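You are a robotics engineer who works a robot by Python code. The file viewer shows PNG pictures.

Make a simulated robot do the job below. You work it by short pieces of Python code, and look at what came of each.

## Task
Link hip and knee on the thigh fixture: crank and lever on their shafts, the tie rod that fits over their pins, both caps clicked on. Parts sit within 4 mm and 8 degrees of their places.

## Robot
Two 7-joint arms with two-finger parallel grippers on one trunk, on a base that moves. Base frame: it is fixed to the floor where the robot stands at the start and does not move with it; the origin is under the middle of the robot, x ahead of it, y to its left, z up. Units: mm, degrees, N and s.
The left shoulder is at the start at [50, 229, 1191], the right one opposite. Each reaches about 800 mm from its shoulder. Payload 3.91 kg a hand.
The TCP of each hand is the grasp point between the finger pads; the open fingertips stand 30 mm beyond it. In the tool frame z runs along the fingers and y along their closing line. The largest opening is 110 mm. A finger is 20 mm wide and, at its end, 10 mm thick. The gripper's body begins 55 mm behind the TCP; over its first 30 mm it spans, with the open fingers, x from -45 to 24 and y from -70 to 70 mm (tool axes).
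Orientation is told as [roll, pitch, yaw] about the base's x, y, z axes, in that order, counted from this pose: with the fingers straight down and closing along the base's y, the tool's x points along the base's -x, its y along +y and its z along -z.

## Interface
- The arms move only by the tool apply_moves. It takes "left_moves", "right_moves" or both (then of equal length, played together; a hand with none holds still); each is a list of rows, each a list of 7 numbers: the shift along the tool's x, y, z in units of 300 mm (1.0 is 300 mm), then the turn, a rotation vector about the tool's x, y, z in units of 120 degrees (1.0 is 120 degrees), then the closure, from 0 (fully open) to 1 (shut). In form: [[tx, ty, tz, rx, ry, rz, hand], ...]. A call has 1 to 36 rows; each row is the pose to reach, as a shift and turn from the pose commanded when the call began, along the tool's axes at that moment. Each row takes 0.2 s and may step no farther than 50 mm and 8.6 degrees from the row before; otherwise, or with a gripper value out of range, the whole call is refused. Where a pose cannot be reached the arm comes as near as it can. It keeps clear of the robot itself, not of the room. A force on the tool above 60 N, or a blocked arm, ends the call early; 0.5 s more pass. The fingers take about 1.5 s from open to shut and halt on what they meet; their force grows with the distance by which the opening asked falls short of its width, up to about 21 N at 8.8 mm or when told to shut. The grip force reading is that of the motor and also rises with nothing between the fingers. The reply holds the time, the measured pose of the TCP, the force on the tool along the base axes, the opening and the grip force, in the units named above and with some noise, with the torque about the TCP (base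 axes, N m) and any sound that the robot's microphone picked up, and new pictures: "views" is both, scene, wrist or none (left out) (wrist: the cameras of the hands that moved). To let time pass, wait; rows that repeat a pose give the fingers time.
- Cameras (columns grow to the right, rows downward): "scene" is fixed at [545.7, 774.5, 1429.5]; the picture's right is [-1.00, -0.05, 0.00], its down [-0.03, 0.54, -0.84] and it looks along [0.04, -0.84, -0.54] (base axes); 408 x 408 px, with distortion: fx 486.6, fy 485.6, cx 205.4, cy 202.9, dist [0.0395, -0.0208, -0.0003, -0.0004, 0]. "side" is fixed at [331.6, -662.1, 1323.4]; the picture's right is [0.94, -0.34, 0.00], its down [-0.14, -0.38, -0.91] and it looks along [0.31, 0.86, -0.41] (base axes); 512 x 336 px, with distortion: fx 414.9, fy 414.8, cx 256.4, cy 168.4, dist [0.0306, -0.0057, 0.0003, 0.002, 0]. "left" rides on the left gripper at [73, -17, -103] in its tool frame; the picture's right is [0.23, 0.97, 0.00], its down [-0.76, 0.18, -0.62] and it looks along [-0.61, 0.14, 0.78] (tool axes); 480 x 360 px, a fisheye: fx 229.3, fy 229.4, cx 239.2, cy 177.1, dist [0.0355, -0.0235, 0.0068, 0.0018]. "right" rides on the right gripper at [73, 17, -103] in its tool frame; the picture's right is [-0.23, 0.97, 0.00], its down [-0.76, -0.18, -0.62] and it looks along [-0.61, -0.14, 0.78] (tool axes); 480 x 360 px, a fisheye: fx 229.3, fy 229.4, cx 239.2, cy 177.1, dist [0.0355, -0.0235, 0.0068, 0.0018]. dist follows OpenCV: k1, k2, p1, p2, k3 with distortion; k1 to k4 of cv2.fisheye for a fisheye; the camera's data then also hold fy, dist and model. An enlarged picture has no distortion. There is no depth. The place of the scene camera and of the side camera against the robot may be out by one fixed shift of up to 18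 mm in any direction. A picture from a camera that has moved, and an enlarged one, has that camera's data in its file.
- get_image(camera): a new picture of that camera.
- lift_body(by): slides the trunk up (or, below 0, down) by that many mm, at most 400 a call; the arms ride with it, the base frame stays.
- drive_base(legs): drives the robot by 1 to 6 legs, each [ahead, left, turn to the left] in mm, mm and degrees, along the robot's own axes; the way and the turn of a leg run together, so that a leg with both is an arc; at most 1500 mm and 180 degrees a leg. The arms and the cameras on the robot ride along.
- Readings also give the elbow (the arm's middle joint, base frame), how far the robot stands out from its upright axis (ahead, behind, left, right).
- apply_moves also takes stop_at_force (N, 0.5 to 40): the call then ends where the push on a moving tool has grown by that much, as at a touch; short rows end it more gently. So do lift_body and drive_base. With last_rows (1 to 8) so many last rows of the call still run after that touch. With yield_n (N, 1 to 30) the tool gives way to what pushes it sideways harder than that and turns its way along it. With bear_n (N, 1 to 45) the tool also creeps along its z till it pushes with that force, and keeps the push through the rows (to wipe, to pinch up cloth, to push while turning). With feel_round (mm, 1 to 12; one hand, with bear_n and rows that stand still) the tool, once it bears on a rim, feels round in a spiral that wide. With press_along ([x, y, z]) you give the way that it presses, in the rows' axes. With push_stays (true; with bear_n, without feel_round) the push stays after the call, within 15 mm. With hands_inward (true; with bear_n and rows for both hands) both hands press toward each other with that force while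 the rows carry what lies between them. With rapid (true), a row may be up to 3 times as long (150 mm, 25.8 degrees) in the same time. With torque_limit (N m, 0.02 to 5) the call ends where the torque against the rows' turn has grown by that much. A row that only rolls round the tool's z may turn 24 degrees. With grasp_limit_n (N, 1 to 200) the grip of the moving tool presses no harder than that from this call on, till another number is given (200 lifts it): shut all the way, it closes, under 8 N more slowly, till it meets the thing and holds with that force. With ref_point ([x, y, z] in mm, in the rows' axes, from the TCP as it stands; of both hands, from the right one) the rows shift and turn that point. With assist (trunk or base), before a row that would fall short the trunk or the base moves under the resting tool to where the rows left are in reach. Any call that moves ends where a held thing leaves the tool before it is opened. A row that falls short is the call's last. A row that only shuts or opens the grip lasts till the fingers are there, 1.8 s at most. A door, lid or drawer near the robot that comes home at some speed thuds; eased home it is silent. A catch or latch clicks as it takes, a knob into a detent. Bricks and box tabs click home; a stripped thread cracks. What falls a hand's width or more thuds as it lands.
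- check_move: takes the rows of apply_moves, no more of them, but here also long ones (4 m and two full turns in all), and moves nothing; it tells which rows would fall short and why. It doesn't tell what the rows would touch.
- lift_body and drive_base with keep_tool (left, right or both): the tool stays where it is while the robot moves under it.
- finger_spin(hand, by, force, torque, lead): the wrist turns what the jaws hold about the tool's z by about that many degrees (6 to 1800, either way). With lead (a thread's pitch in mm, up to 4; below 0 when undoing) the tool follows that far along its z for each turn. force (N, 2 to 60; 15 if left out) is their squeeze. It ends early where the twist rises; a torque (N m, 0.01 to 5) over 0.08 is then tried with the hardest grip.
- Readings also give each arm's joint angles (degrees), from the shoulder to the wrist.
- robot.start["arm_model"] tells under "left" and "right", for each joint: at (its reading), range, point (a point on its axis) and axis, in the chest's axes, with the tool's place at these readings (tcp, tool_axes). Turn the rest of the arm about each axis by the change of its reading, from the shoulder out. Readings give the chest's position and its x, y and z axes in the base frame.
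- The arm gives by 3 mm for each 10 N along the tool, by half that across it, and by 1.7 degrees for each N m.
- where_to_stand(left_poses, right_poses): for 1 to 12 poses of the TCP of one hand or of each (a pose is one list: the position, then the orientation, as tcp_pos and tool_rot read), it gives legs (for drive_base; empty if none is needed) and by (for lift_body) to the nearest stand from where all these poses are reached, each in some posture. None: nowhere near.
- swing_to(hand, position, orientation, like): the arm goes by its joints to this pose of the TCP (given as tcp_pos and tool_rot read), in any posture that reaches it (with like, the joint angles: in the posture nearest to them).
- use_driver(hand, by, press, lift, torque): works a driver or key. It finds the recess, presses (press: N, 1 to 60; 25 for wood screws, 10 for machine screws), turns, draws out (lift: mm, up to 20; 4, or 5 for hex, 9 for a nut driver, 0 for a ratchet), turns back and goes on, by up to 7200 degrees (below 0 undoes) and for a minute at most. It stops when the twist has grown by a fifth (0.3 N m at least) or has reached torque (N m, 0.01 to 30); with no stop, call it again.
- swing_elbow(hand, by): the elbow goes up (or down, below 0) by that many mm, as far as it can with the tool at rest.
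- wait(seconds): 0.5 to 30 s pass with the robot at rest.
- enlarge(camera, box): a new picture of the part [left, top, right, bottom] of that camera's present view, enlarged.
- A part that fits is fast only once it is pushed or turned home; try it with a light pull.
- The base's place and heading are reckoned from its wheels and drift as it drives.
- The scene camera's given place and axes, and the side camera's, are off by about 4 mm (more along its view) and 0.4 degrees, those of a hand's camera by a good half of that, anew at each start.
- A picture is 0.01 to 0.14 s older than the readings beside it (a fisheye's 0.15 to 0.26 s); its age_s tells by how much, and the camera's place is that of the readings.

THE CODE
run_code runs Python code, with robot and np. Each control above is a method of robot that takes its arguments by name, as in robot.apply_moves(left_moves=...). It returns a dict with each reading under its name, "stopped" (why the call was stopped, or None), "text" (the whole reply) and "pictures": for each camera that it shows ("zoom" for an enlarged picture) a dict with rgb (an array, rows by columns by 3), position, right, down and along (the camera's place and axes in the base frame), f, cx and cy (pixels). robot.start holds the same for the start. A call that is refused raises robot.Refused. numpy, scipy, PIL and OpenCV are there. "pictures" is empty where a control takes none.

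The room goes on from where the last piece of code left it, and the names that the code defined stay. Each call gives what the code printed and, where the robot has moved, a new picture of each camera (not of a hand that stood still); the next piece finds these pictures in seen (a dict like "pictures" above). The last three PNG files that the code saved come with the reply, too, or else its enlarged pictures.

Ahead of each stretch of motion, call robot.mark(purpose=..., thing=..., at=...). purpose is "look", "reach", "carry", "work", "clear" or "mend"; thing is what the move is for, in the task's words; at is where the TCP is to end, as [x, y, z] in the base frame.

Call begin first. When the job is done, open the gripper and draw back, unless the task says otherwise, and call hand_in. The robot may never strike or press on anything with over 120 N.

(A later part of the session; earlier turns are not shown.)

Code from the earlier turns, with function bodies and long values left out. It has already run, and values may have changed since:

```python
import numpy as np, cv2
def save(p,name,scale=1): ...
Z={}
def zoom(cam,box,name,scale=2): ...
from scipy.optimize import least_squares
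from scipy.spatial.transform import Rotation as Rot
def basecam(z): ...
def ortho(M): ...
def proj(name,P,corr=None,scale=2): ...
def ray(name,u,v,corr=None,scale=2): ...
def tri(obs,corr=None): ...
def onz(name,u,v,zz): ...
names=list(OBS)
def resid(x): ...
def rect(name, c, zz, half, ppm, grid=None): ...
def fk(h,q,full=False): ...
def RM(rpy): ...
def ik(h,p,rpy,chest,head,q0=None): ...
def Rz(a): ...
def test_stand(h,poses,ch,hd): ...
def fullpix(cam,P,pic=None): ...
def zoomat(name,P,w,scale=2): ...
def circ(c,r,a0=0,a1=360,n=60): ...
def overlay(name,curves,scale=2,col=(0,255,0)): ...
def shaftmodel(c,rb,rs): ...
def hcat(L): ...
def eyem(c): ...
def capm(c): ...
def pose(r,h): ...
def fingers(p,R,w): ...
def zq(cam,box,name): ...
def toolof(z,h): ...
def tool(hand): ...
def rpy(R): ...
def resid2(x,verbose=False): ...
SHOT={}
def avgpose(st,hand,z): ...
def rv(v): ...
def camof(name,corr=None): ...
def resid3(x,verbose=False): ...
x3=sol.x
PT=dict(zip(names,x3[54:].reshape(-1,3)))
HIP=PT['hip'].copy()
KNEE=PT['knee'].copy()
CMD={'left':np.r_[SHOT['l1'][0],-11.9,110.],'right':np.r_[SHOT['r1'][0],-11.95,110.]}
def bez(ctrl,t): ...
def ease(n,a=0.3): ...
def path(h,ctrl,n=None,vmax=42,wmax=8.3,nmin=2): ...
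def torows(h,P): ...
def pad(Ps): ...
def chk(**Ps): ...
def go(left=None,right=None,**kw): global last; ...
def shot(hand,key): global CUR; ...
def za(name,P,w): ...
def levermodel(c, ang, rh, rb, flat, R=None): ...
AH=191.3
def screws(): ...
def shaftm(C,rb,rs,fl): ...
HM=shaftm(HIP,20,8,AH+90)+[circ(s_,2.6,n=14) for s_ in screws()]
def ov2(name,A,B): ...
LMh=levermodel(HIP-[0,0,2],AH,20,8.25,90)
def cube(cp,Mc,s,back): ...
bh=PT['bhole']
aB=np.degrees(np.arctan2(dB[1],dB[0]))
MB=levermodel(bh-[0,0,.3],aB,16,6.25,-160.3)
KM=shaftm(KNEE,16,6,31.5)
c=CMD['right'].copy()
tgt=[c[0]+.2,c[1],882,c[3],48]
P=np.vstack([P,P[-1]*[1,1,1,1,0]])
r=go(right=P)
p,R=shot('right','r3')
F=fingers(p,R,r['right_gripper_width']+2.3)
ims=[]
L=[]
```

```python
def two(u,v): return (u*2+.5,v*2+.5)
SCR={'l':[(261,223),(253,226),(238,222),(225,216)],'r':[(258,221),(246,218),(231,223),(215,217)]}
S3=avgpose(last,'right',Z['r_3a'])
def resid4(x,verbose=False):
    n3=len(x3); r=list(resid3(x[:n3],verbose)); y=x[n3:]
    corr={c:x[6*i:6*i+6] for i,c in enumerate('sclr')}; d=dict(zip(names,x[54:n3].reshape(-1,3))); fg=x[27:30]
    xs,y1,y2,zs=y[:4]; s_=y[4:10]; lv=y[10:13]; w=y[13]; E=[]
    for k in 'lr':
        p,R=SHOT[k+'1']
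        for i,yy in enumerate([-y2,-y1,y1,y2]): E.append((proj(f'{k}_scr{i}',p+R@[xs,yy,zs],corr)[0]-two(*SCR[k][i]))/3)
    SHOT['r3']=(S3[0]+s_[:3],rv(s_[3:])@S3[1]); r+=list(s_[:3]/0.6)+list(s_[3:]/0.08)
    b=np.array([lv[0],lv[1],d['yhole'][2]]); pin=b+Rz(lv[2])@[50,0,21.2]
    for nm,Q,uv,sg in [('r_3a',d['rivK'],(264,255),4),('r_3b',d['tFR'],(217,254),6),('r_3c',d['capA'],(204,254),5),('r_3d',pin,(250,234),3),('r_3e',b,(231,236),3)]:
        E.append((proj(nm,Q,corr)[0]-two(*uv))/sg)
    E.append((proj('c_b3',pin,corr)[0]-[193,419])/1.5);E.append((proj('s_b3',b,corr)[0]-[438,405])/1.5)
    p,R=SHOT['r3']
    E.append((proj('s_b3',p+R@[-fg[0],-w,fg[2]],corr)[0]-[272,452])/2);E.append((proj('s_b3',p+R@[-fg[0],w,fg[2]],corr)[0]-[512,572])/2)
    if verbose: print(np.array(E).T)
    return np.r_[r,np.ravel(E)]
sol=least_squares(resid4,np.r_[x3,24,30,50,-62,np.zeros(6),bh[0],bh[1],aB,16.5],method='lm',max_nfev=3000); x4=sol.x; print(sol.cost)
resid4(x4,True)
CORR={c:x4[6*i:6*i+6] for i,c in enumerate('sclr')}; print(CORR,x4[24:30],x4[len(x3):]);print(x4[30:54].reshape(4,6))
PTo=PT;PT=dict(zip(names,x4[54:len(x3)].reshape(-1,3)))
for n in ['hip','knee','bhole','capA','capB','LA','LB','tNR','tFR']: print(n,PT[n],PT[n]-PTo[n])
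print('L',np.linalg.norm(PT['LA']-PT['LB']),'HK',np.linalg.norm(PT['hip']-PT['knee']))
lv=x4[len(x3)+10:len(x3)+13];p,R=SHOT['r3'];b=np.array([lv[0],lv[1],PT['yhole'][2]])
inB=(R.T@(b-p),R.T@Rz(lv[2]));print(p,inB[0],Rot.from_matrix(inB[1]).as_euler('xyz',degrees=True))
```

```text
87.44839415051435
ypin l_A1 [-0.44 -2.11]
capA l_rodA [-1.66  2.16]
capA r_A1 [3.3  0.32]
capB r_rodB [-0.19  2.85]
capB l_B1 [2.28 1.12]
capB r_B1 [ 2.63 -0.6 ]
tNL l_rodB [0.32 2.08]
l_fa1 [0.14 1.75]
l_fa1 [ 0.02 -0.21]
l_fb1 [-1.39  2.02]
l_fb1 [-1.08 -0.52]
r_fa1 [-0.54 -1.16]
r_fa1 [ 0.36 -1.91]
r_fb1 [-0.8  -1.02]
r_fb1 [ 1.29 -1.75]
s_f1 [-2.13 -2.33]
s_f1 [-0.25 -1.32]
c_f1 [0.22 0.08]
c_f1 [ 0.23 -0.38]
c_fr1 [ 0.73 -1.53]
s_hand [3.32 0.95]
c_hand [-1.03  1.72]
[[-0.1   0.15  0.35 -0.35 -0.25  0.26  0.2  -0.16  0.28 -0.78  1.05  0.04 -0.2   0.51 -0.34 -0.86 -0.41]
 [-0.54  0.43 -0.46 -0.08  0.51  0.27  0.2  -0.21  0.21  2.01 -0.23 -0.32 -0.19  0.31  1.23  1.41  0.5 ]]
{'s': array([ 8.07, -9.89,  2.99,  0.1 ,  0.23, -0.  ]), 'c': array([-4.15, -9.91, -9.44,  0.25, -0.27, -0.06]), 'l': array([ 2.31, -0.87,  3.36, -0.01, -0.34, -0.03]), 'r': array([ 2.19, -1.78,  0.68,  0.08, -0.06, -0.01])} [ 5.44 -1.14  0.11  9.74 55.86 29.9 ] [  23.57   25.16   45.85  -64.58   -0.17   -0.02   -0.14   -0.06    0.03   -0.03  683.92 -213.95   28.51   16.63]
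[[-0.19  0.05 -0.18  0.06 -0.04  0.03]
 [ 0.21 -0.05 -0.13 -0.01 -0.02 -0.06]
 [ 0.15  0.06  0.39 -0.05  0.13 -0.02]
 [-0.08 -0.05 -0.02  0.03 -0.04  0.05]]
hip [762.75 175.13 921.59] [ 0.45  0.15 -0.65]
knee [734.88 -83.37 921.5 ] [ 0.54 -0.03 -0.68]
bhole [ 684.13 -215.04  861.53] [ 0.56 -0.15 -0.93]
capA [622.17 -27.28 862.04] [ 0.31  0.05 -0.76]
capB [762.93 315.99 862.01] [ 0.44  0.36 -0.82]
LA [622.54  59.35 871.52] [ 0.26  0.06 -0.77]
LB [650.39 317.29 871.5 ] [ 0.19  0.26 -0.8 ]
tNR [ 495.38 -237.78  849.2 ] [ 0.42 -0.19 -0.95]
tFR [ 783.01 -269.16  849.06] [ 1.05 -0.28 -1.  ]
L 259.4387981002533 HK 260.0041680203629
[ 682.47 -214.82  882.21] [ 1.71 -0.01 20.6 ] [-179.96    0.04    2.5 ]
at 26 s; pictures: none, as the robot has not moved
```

```python
HIP=PT['hip'].copy();KNEE=PT['knee'].copy();TZ=849.3
AK=191.8; yaw=AK-177.5+0.1
t=KNEE-RM([0,0,yaw])@inB[0]*[1,1,0]-[0.3,0.5,0]
c=CMD['right']
P=path('right',[[c[0]-8,c[1],1010,c[3],0],[665,-150,1020,-40,0],[t[0],t[1],1010,yaw,0],[t[0],t[1],961,yaw,0]])
print(P[::2].round(0)); print(chk(right=P))
robot.mark(purpose='carry',thing='lever',at=[float(v) for v in P[-1,:3]])
r=go(right=P)
p,R=shot('right','r4')
KM=shaftm(KNEE,16,6,32.2)+[circ(PT['rivK']-[0,0,1],4.4,n=16),circ(PT['capA']-[0,0,1],9,n=24)]
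LM=levermodel(p+R@inB[0],0,16,6.25,-160.4,R@inB[1])
za('r_k4',KNEE+[-20,0,0],220)
save(ov2('r_k4',KM,LM),'a.png')
za('c_k4',KNEE+[-20,0,10],56);za('s_k4',KNEE+[-20,0,10],80);save(hcat([ov2(n,KM,LM) for n in ['s_k4','c_k4']]),'b.png')
```

```text
[[ 682. -216.  886. -149.    0.]
 [ 680. -214.  918. -145.    0.]
 [ 678. -206.  950. -133.    0.]
 [ 678. -196.  971. -118.    0.]
 [ 679. -184.  985. -101.    0.]
 [ 682. -172.  994.  -85.    0.]
 [ 687. -159. 1000.  -68.    0.]
 [ 693. -146. 1003.  -52.    0.]
 [ 700. -132. 1004.  -35.    0.]
 [ 709. -117. 1001.  -19.    0.]
 [ 719. -103.  995.   -4.    0.]
 [ 730.  -90.  984.    8.    0.]
 [ 736.  -84.  965.   14.    0.]]
every row is in reach
right n 26 cmd [736.23 -83.44 961.    14.4    0.  ] pos [736.1, -82.5, 960.2] [0.1, 0.0, 14.3] F [1.0, 0.5, -0.3] T [-0.02, -0.02, 0.0] w 31.6 20.6 q [88.0, 0.8, -94.6, 54.6, -88.9, 85.1, -152.5]
t 32.0 stopped: None {"right joints allow a turn about the tool's z of": [320.0, -20.0]}
r4 [736.18 -83.59 960.54] [ 0.07  0.   14.31] cam-only [736.25 -84.67 960.88]
at 32 s; pictures: scene, right, side, a.png, b.png
```

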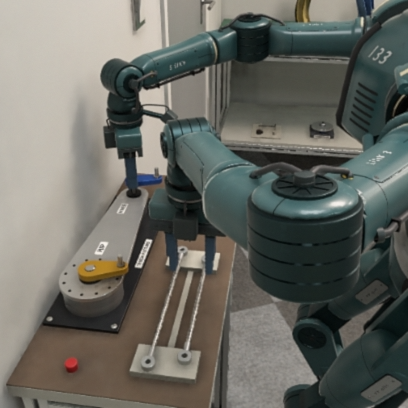

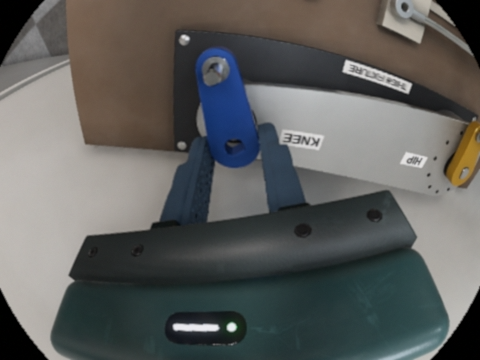

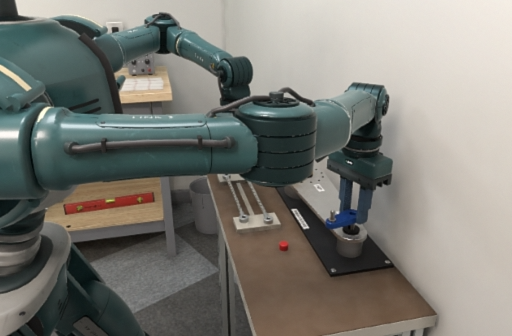

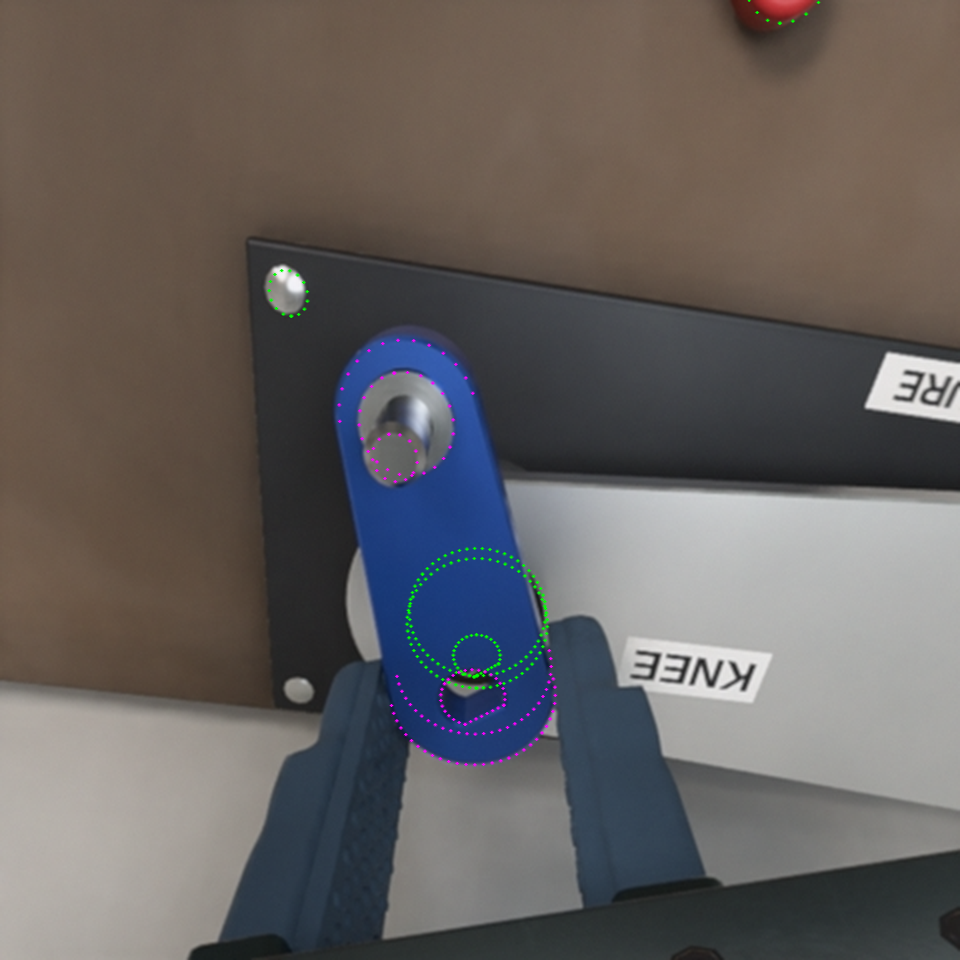

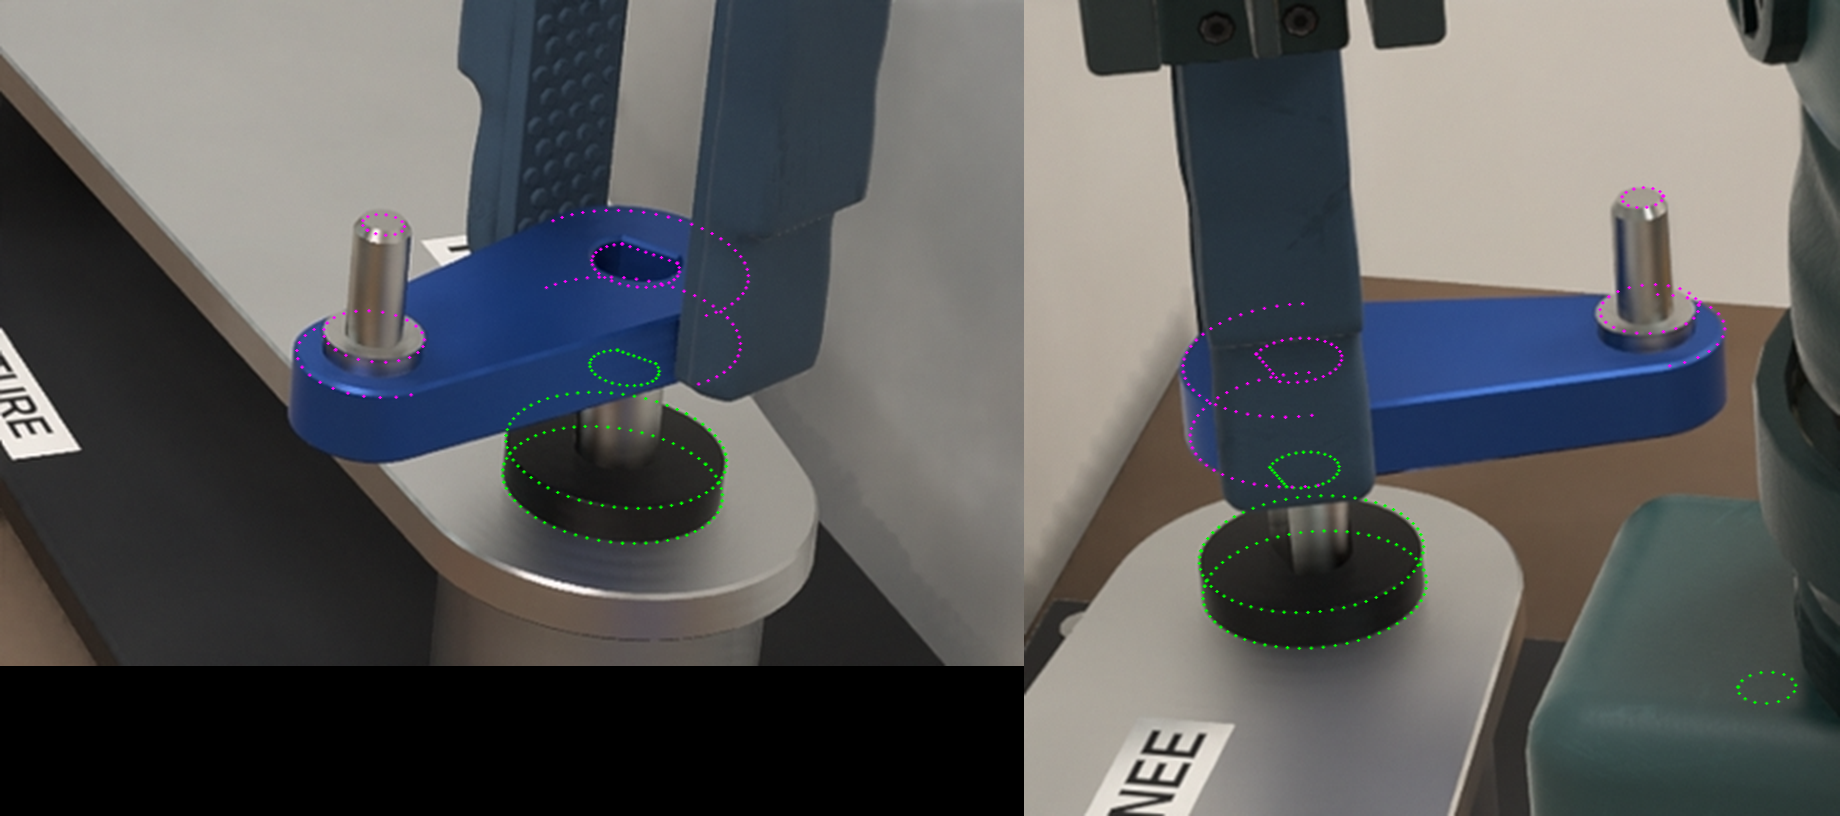

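```python
c=CMD['right'].copy(); c[0]+=0.1;c[1]+=0.1
P=[[c[0],c[1],z,c[3],0] for z in [957.5,954.5,952,949.5,946.5,943.5,941,939,937,935]]
robot.mark(purpose='carry',thing='lever',at=[c[0],c[1],940])
r=go(right=P,stop_at_force=13)
p,R=shot('right','r5')
LMk=levermodel(KNEE-[0,0,1.8],AK,16,6.25,-160.4)
za('r_k5',KNEE+[-20,0,0],200);za('r_k5b',KNEE,36);save(hcat([ov2('r_k5',KM,LMk),rect('r_k5b',KNEE,KNEE[2],12.5,30)]),'a.png')
za('c_k5',KNEE+[-20,0,0],56);za('s_k5',KNEE+[-20,0,0],80);save(hcat([ov2(n,KM,LMk) for n in ['s_k5','c_k5']]),'b.png')
```

```text
right n 10 cmd [736.33 -83.34 935.    14.4    0.  ] pos [736.5, -83.1, 940.4] [0.0, 0.0, 14.1] F [-0.6, 1.9, 9.1] T [0.03, 0.04, 0.01] w 31.6 21.4 q [86.0, 0.4, -95.4, 53.6, -89.9, 83.2, -152.9]
t 34.2 stopped: None {"right joints allow a turn about the tool's z of": [320.0, -10.0]}
r5 [736.72 -83.43 940.41] [ 0.04 -0.06 14.2 ] cam-only [736.95 -83.77 940.42]
at 34 s; pictures: scene, right, side, a.png, b.png
```

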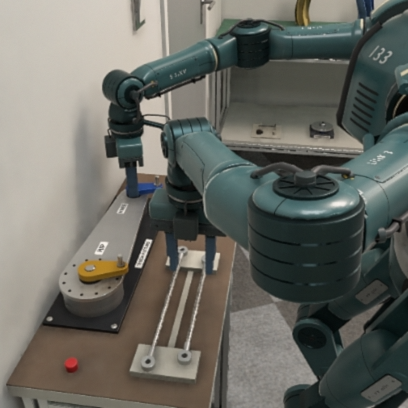

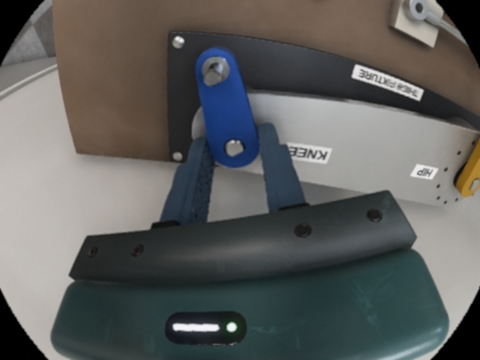

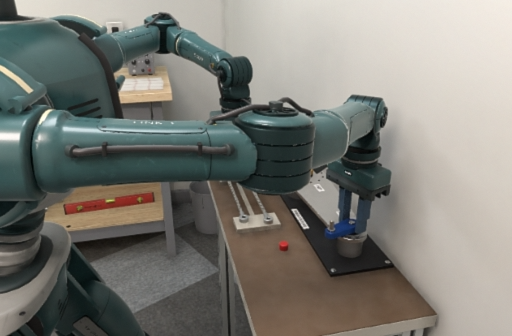

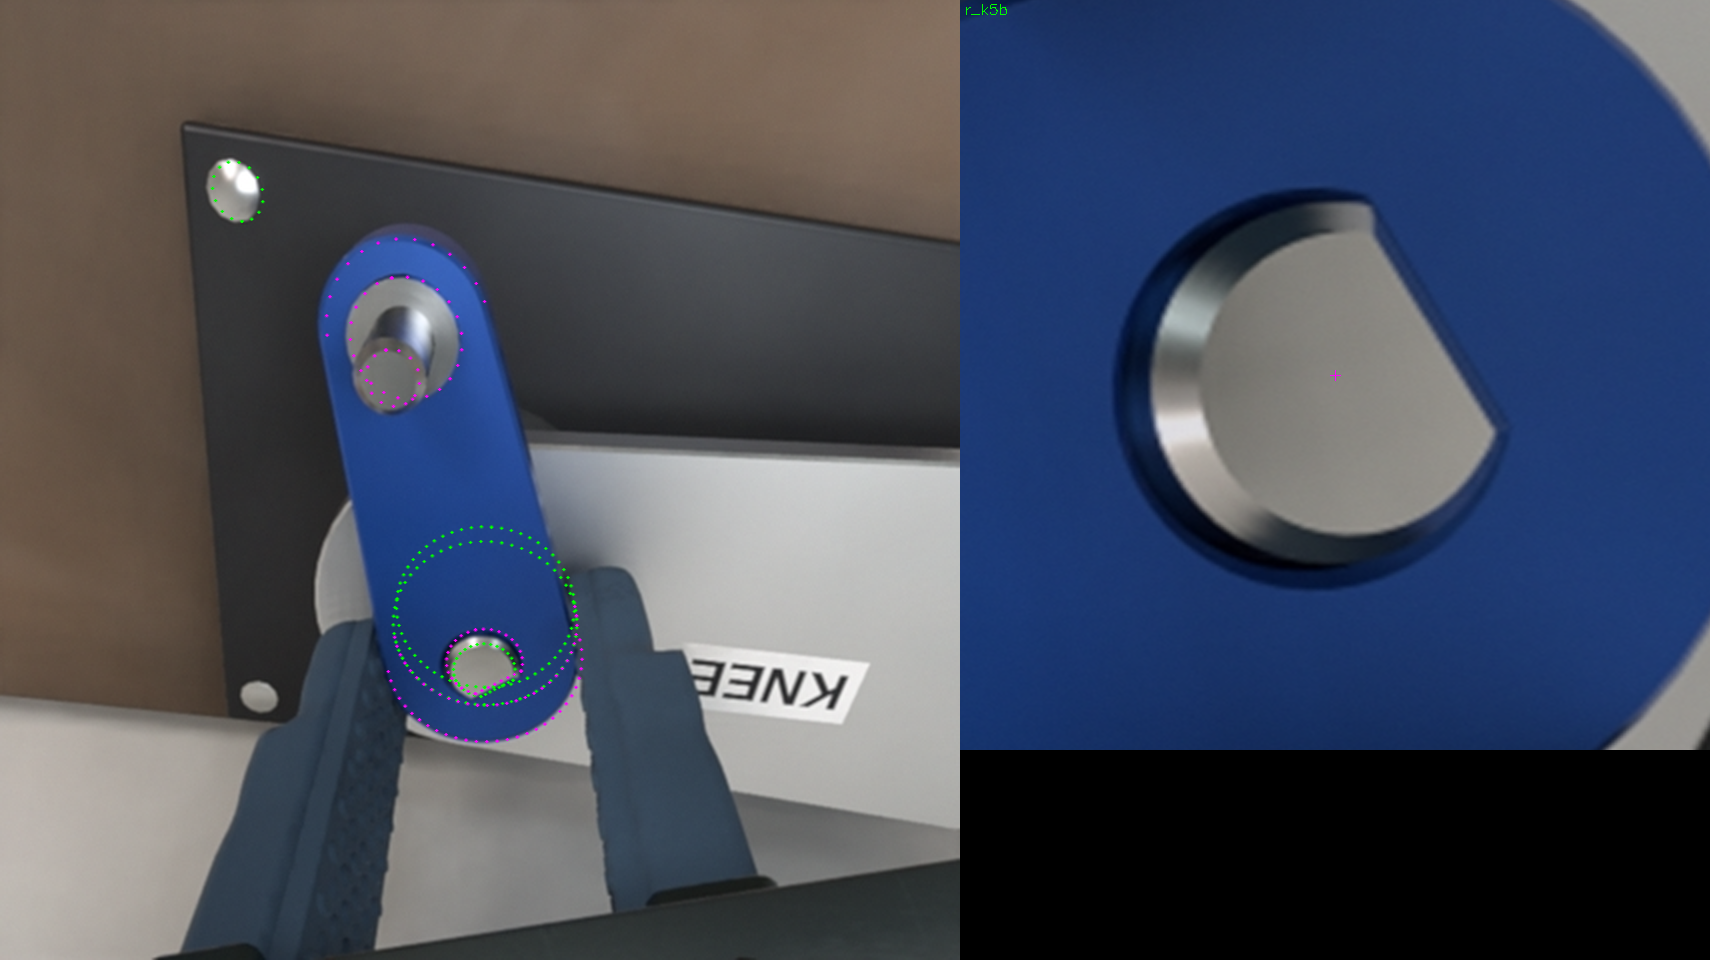

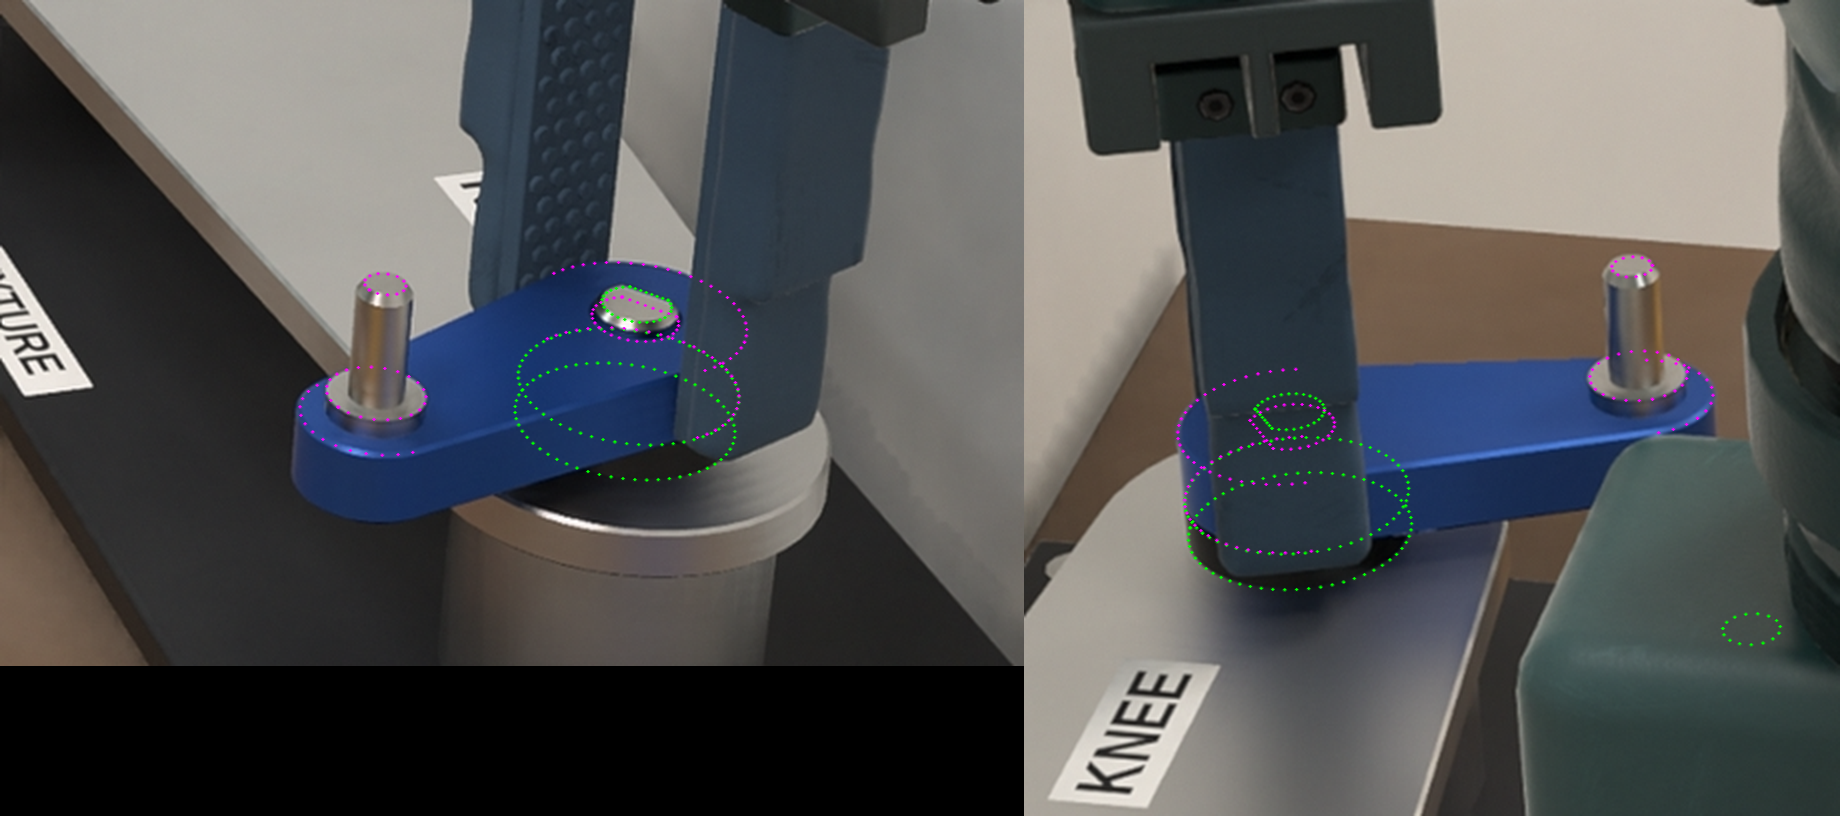

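```python
def release(h,z0,w,ctrl):
    c=CMD[h].copy(); pre=np.array([[c[0],c[1],z0,c[3],0],[c[0],c[1],z0,c[3],w]])
    CMD[h]=pre[-1].copy(); P=path(h,ctrl); CMD[h]=c; return np.vstack([pre,P])
c=CMD['right'].copy()
P=release('right',940,48,[[c[0],c[1],1010,c[3],48],[c[0]-15,c[1]-5,1030,c[3],48],[600,-175,1010,0,40]])
print(P.round(0),chk(right=P))
robot.mark(purpose='clear',thing='lever',at=[600,-175,1010])
r=go(right=P)
shot('right','r6');shot('left','l8')
KP=KNEE+Rz(AK)@[50,0,19.2];HP=HIP+Rz(AH)@[50,0,19.2]
def pinm(c): return [circ(c,2.9,n=16),circ(c-[0,0,18],7,n=30)]
za('r_kp',KP-[0,0,8],40);za('c_kp',KP-[0,0,8],24);za('c_hp',HP-[0,0,8],30);za('l_hp',HP-[0,0,8],44);za('s_kp',KP-[0,0,8],36);za('r_hp',HP-[0,0,8],30)
save(np.vstack([hcat([overlay(n,pinm(KP),1) for n in ['r_kp','c_kp']]+[overlay('s_kp',pinm(KP),1)[:,:480]]),hcat([overlay(n,pinm(HP),1) for n in ['l_hp','c_hp','r_hp']])]),'a.png')
print(KP,HP,np.linalg.norm(KP-HP))
```

```text
[[ 736.  -83.  940.   14.    0.]
 [ 736.  -83.  940.   14.   48.]
 [ 736.  -83.  954.   14.   48.]
 [ 730.  -86.  988.   14.   48.]
 [ 705. -102. 1013.   12.   47.]
 [ 672. -124. 1017.    8.   45.]
 [ 640. -147. 1016.    5.   43.]
 [ 611. -167. 1012.    1.   41.]
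 [ 600. -175. 1010.    0.   40.]] every row is in reach
right n 9 cmd [ 600. -175. 1010.    0.   40.] pos [600.4, -173.3, 1011.7] [0.1, -0.2, -0.1] F [0.1, 0.1, 0.1] T [0.01, 0.01, -0.02] w 41.3 0.1 q [94.1, 32.7, -93.2, 103.9, -87.0, 88.1, -120.9]
t 36.7 stopped: None {"right joints allow a turn about the tool's z of": [290.0, -50.0]}
r6 [ 600.52 -173.88 1011.64] [ 0.08 -0.22 -0.09] cam-only [ 600.63 -174.46 1011.58]
l8 [595.17 195.44 969.99] [ 0.27  0.01 83.59] cam-only [595.13 195.18 970.08]
[685.94 -93.6  940.7 ] [713.72 165.33 940.79] 260.4198678082461
at 37 s; pictures: scene, right, side, a.png
```

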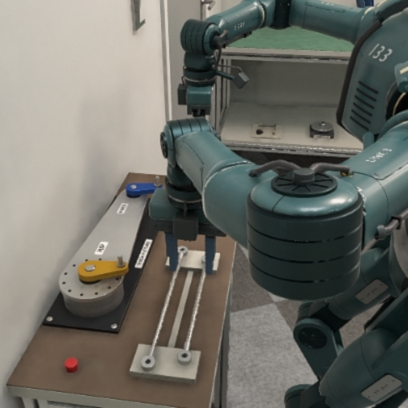

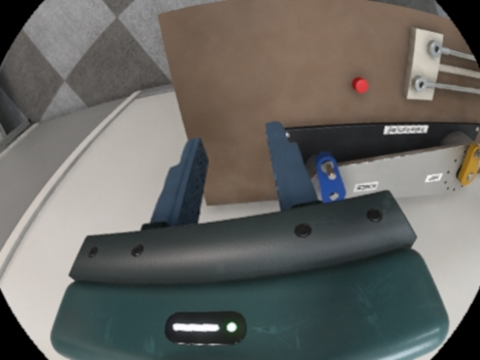

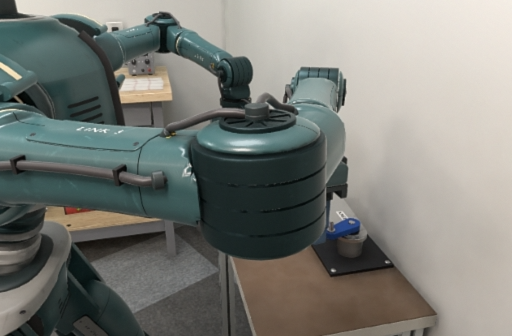

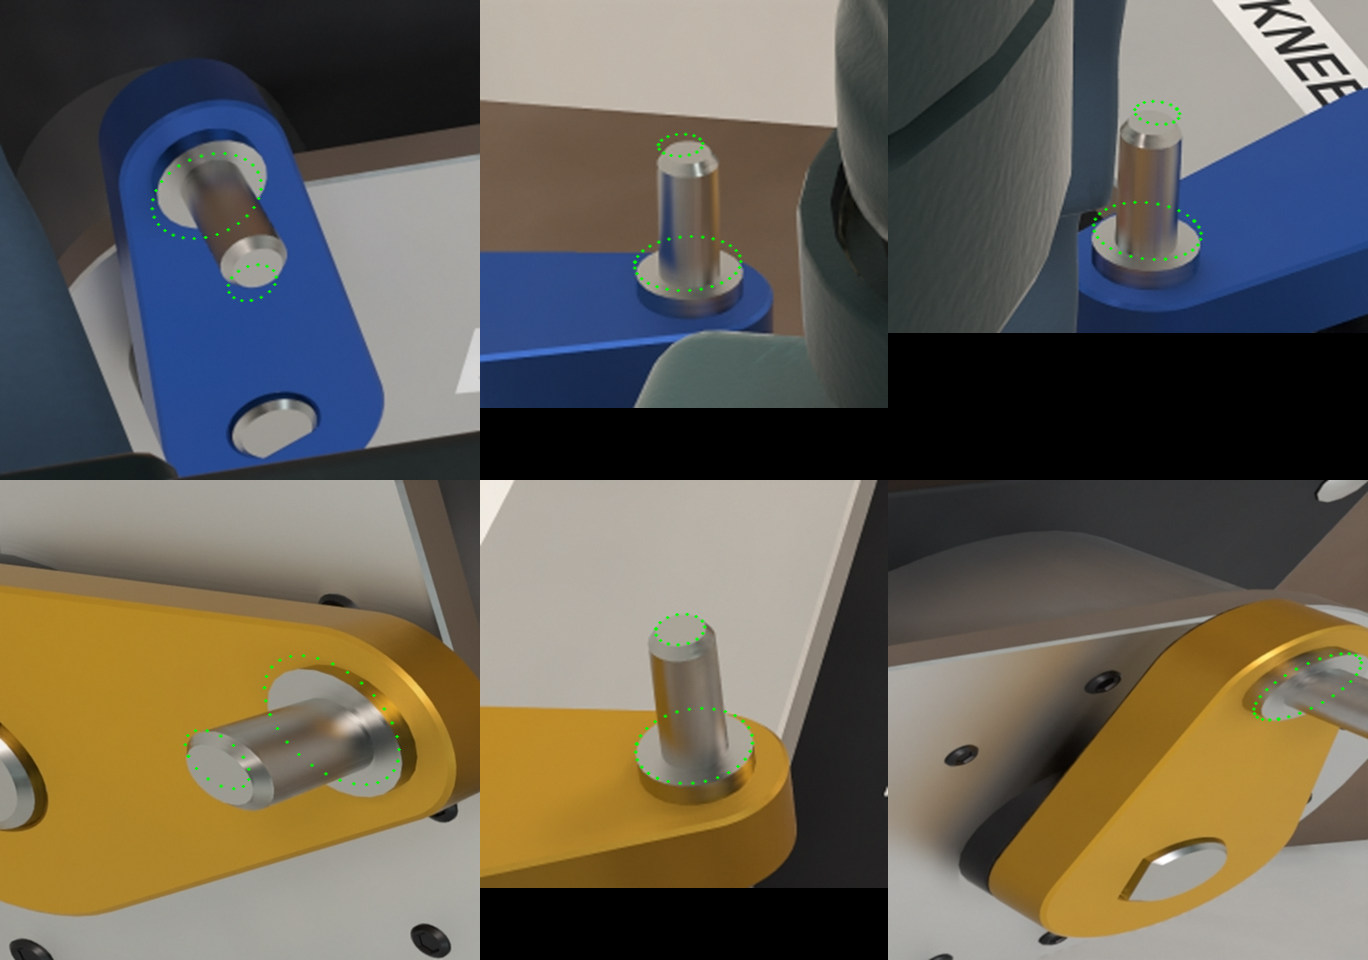

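```python
KP=tri([('c_kp',*two(206,152)),('s_kp',*two(263,123))]);print(KP,tri([('c_kp',*two(206,152)),('s_kp',*two(263,123)),('r_kp',*two(252,267))]))
print(onz('c_hp',*two(202,150),940.6),onz('l_hp',*two(221,286),940.6),onz('s_h5',347,263,940.6))
HP=tri([('c_hp',*two(202,150)),('s_h5',347,263)]);print(HP,np.linalg.norm((HP-KP)[:2]),np.degrees(np.arctan2(*(HP-KP)[[1,0]])))
def eyem(c): return [circ(c-[0,0,.6],10.5,n=40),circ(c,4.7,n=24),circ(c-[0,0,9.5],10.5,n=40)]
za('r_LA',PT['LA'],36);za('c_LB8',PT['LB']-[0,0,5],30);za('l_8',(PT['LA']+PT['LB'])/2,200)
RL=np.linspace(PT['LA'],PT['LB'],60)-[0,0,5]
save(hcat([overlay('r_LA',eyem(PT['LA']),1),overlay('c_LB8',eyem(PT['LB']),1),overlay('l_8',[RL]+eyem(PT['LA'])+eyem(PT['SB']))]),'a.png')
```

```text
[685.17 -93.82 939.42] [685.06 -93.42 939.34]
[713.48 165.28 940.6 ] [713.8  166.06 940.6 ] [713.39 165.48 940.6 ]
[713.4  165.4  940.66] 260.7484840014475 83.78480413461625
at 37 s; pictures: a.png
```

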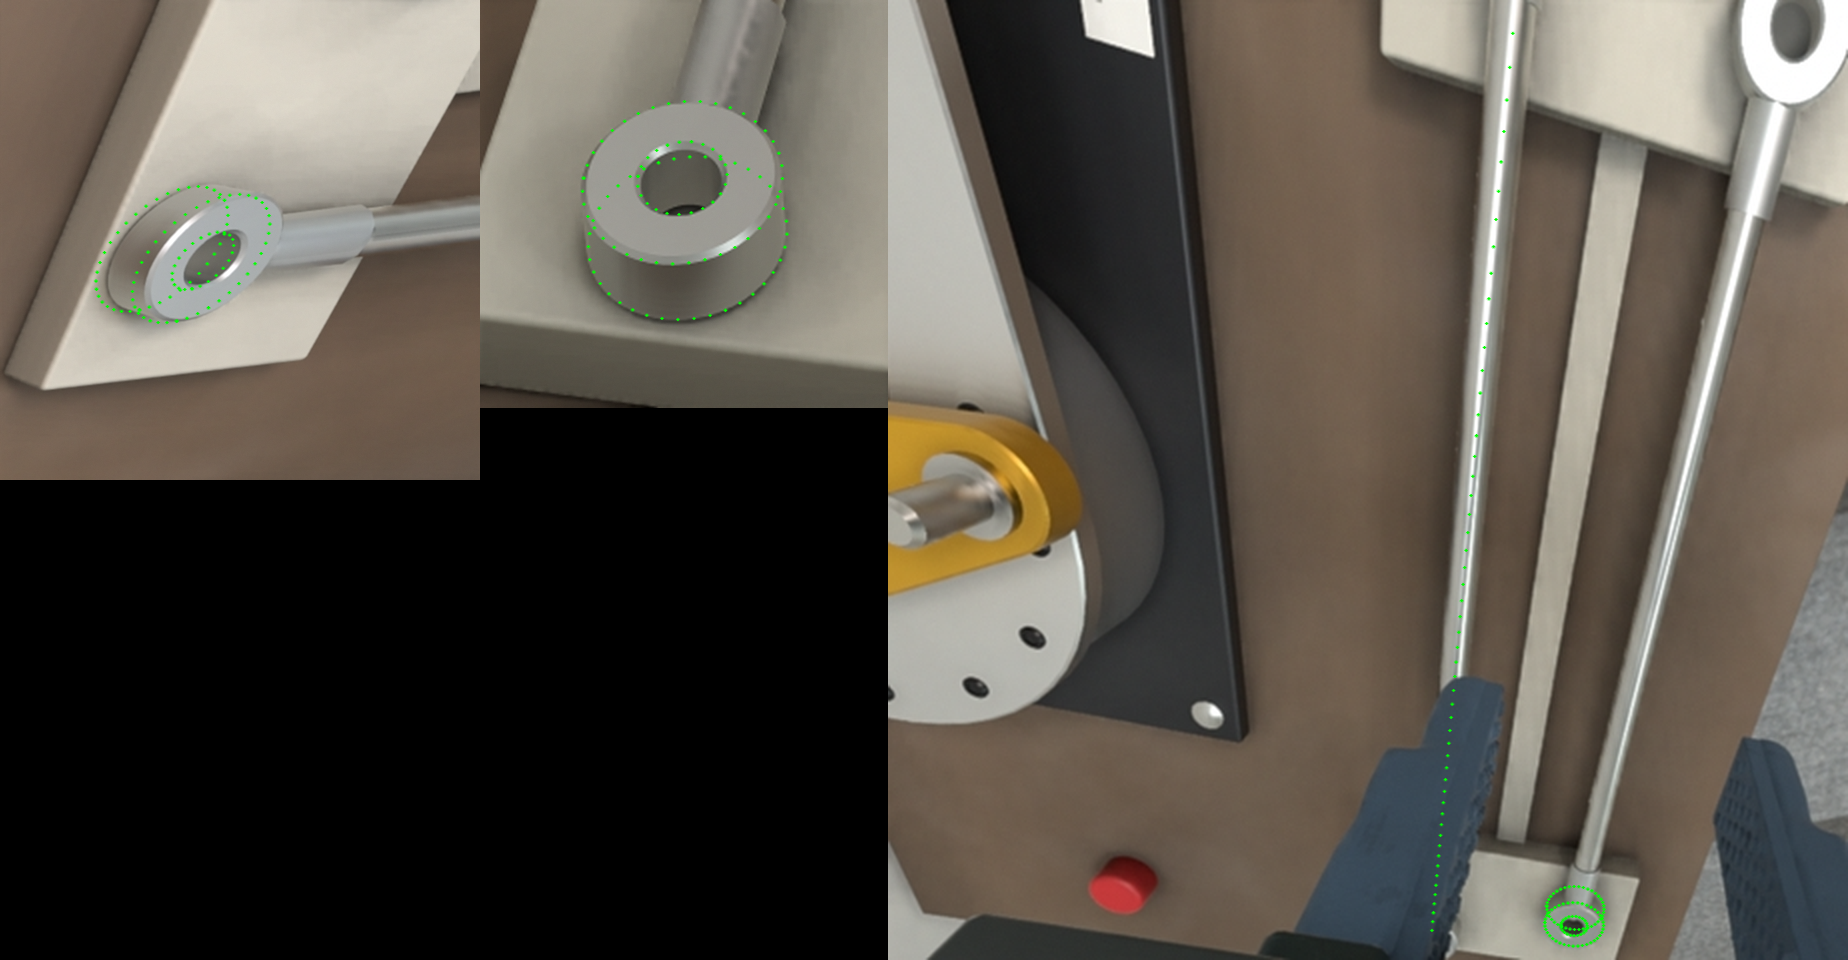

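```python
mid=(PT['LA']+PT['LB'])/2; dR=PT['LB']-PT['LA'];aR=np.degrees(np.arctan2(dR[1],dR[0]))
t=mid-[0.2,0.3,0]; yaw=aR+0.1
P=path('left',[[t[0],t[1],955,yaw,32],[t[0],t[1],935,yaw,30],[t[0],t[1],889,yaw,26]],n=9)
P=np.vstack([P,P[-1]*[1,1,1,1,0]])
robot.mark(purpose='reach',thing='tie rod',at=[float(v) for v in P[-1,:3]])
r=go(left=P)
p,R=shot('left','l9');shot('right','r7')
za('r_LA',PT['LA'],36);za('c_LB9',PT['LB']-[0,0,5],30);za('l_9',mid+[0,-25,0],200);za('c_mid',mid,70)
F=fingers(p,R,r['left_gripper_width']+1.7)
save(hcat([overlay('r_LA',eyem(PT['LA']),2),overlay('c_LB9',eyem(PT['LB']),2)]),'a.png')
save(hcat([overlay('l_9',[RL]+F),overlay('c_mid',[RL]+F)]),'b.png')
```

```text
left n 10 cmd [636.26 188.02 889.    83.94   0.  ] pos [636.8, 187.7, 889.6] [0.2, -0.1, 83.9] F [-0.5, -0.2, 0.2] T [0.0, -0.03, -0.04] w 7.2 21.5 q [92.5, 57.9, -114.6, 113.4, -98.0, 69.1, -27.4]
t 39.6 stopped: None {"left joints allow a turn about the tool's z of": [140.0, -200.0]}
l9 [636.91 188.26 889.73] [ 0.16 -0.18 83.91] cam-only [637.02 188.81 889.86]
r7 [ 599.93 -174.97 1011.  ] [ 0.02 -0.09 -0.05] cam-only [ 599.77 -175.03 1010.81]
at 40 s; pictures: scene, left, side, a.png, b.png
```

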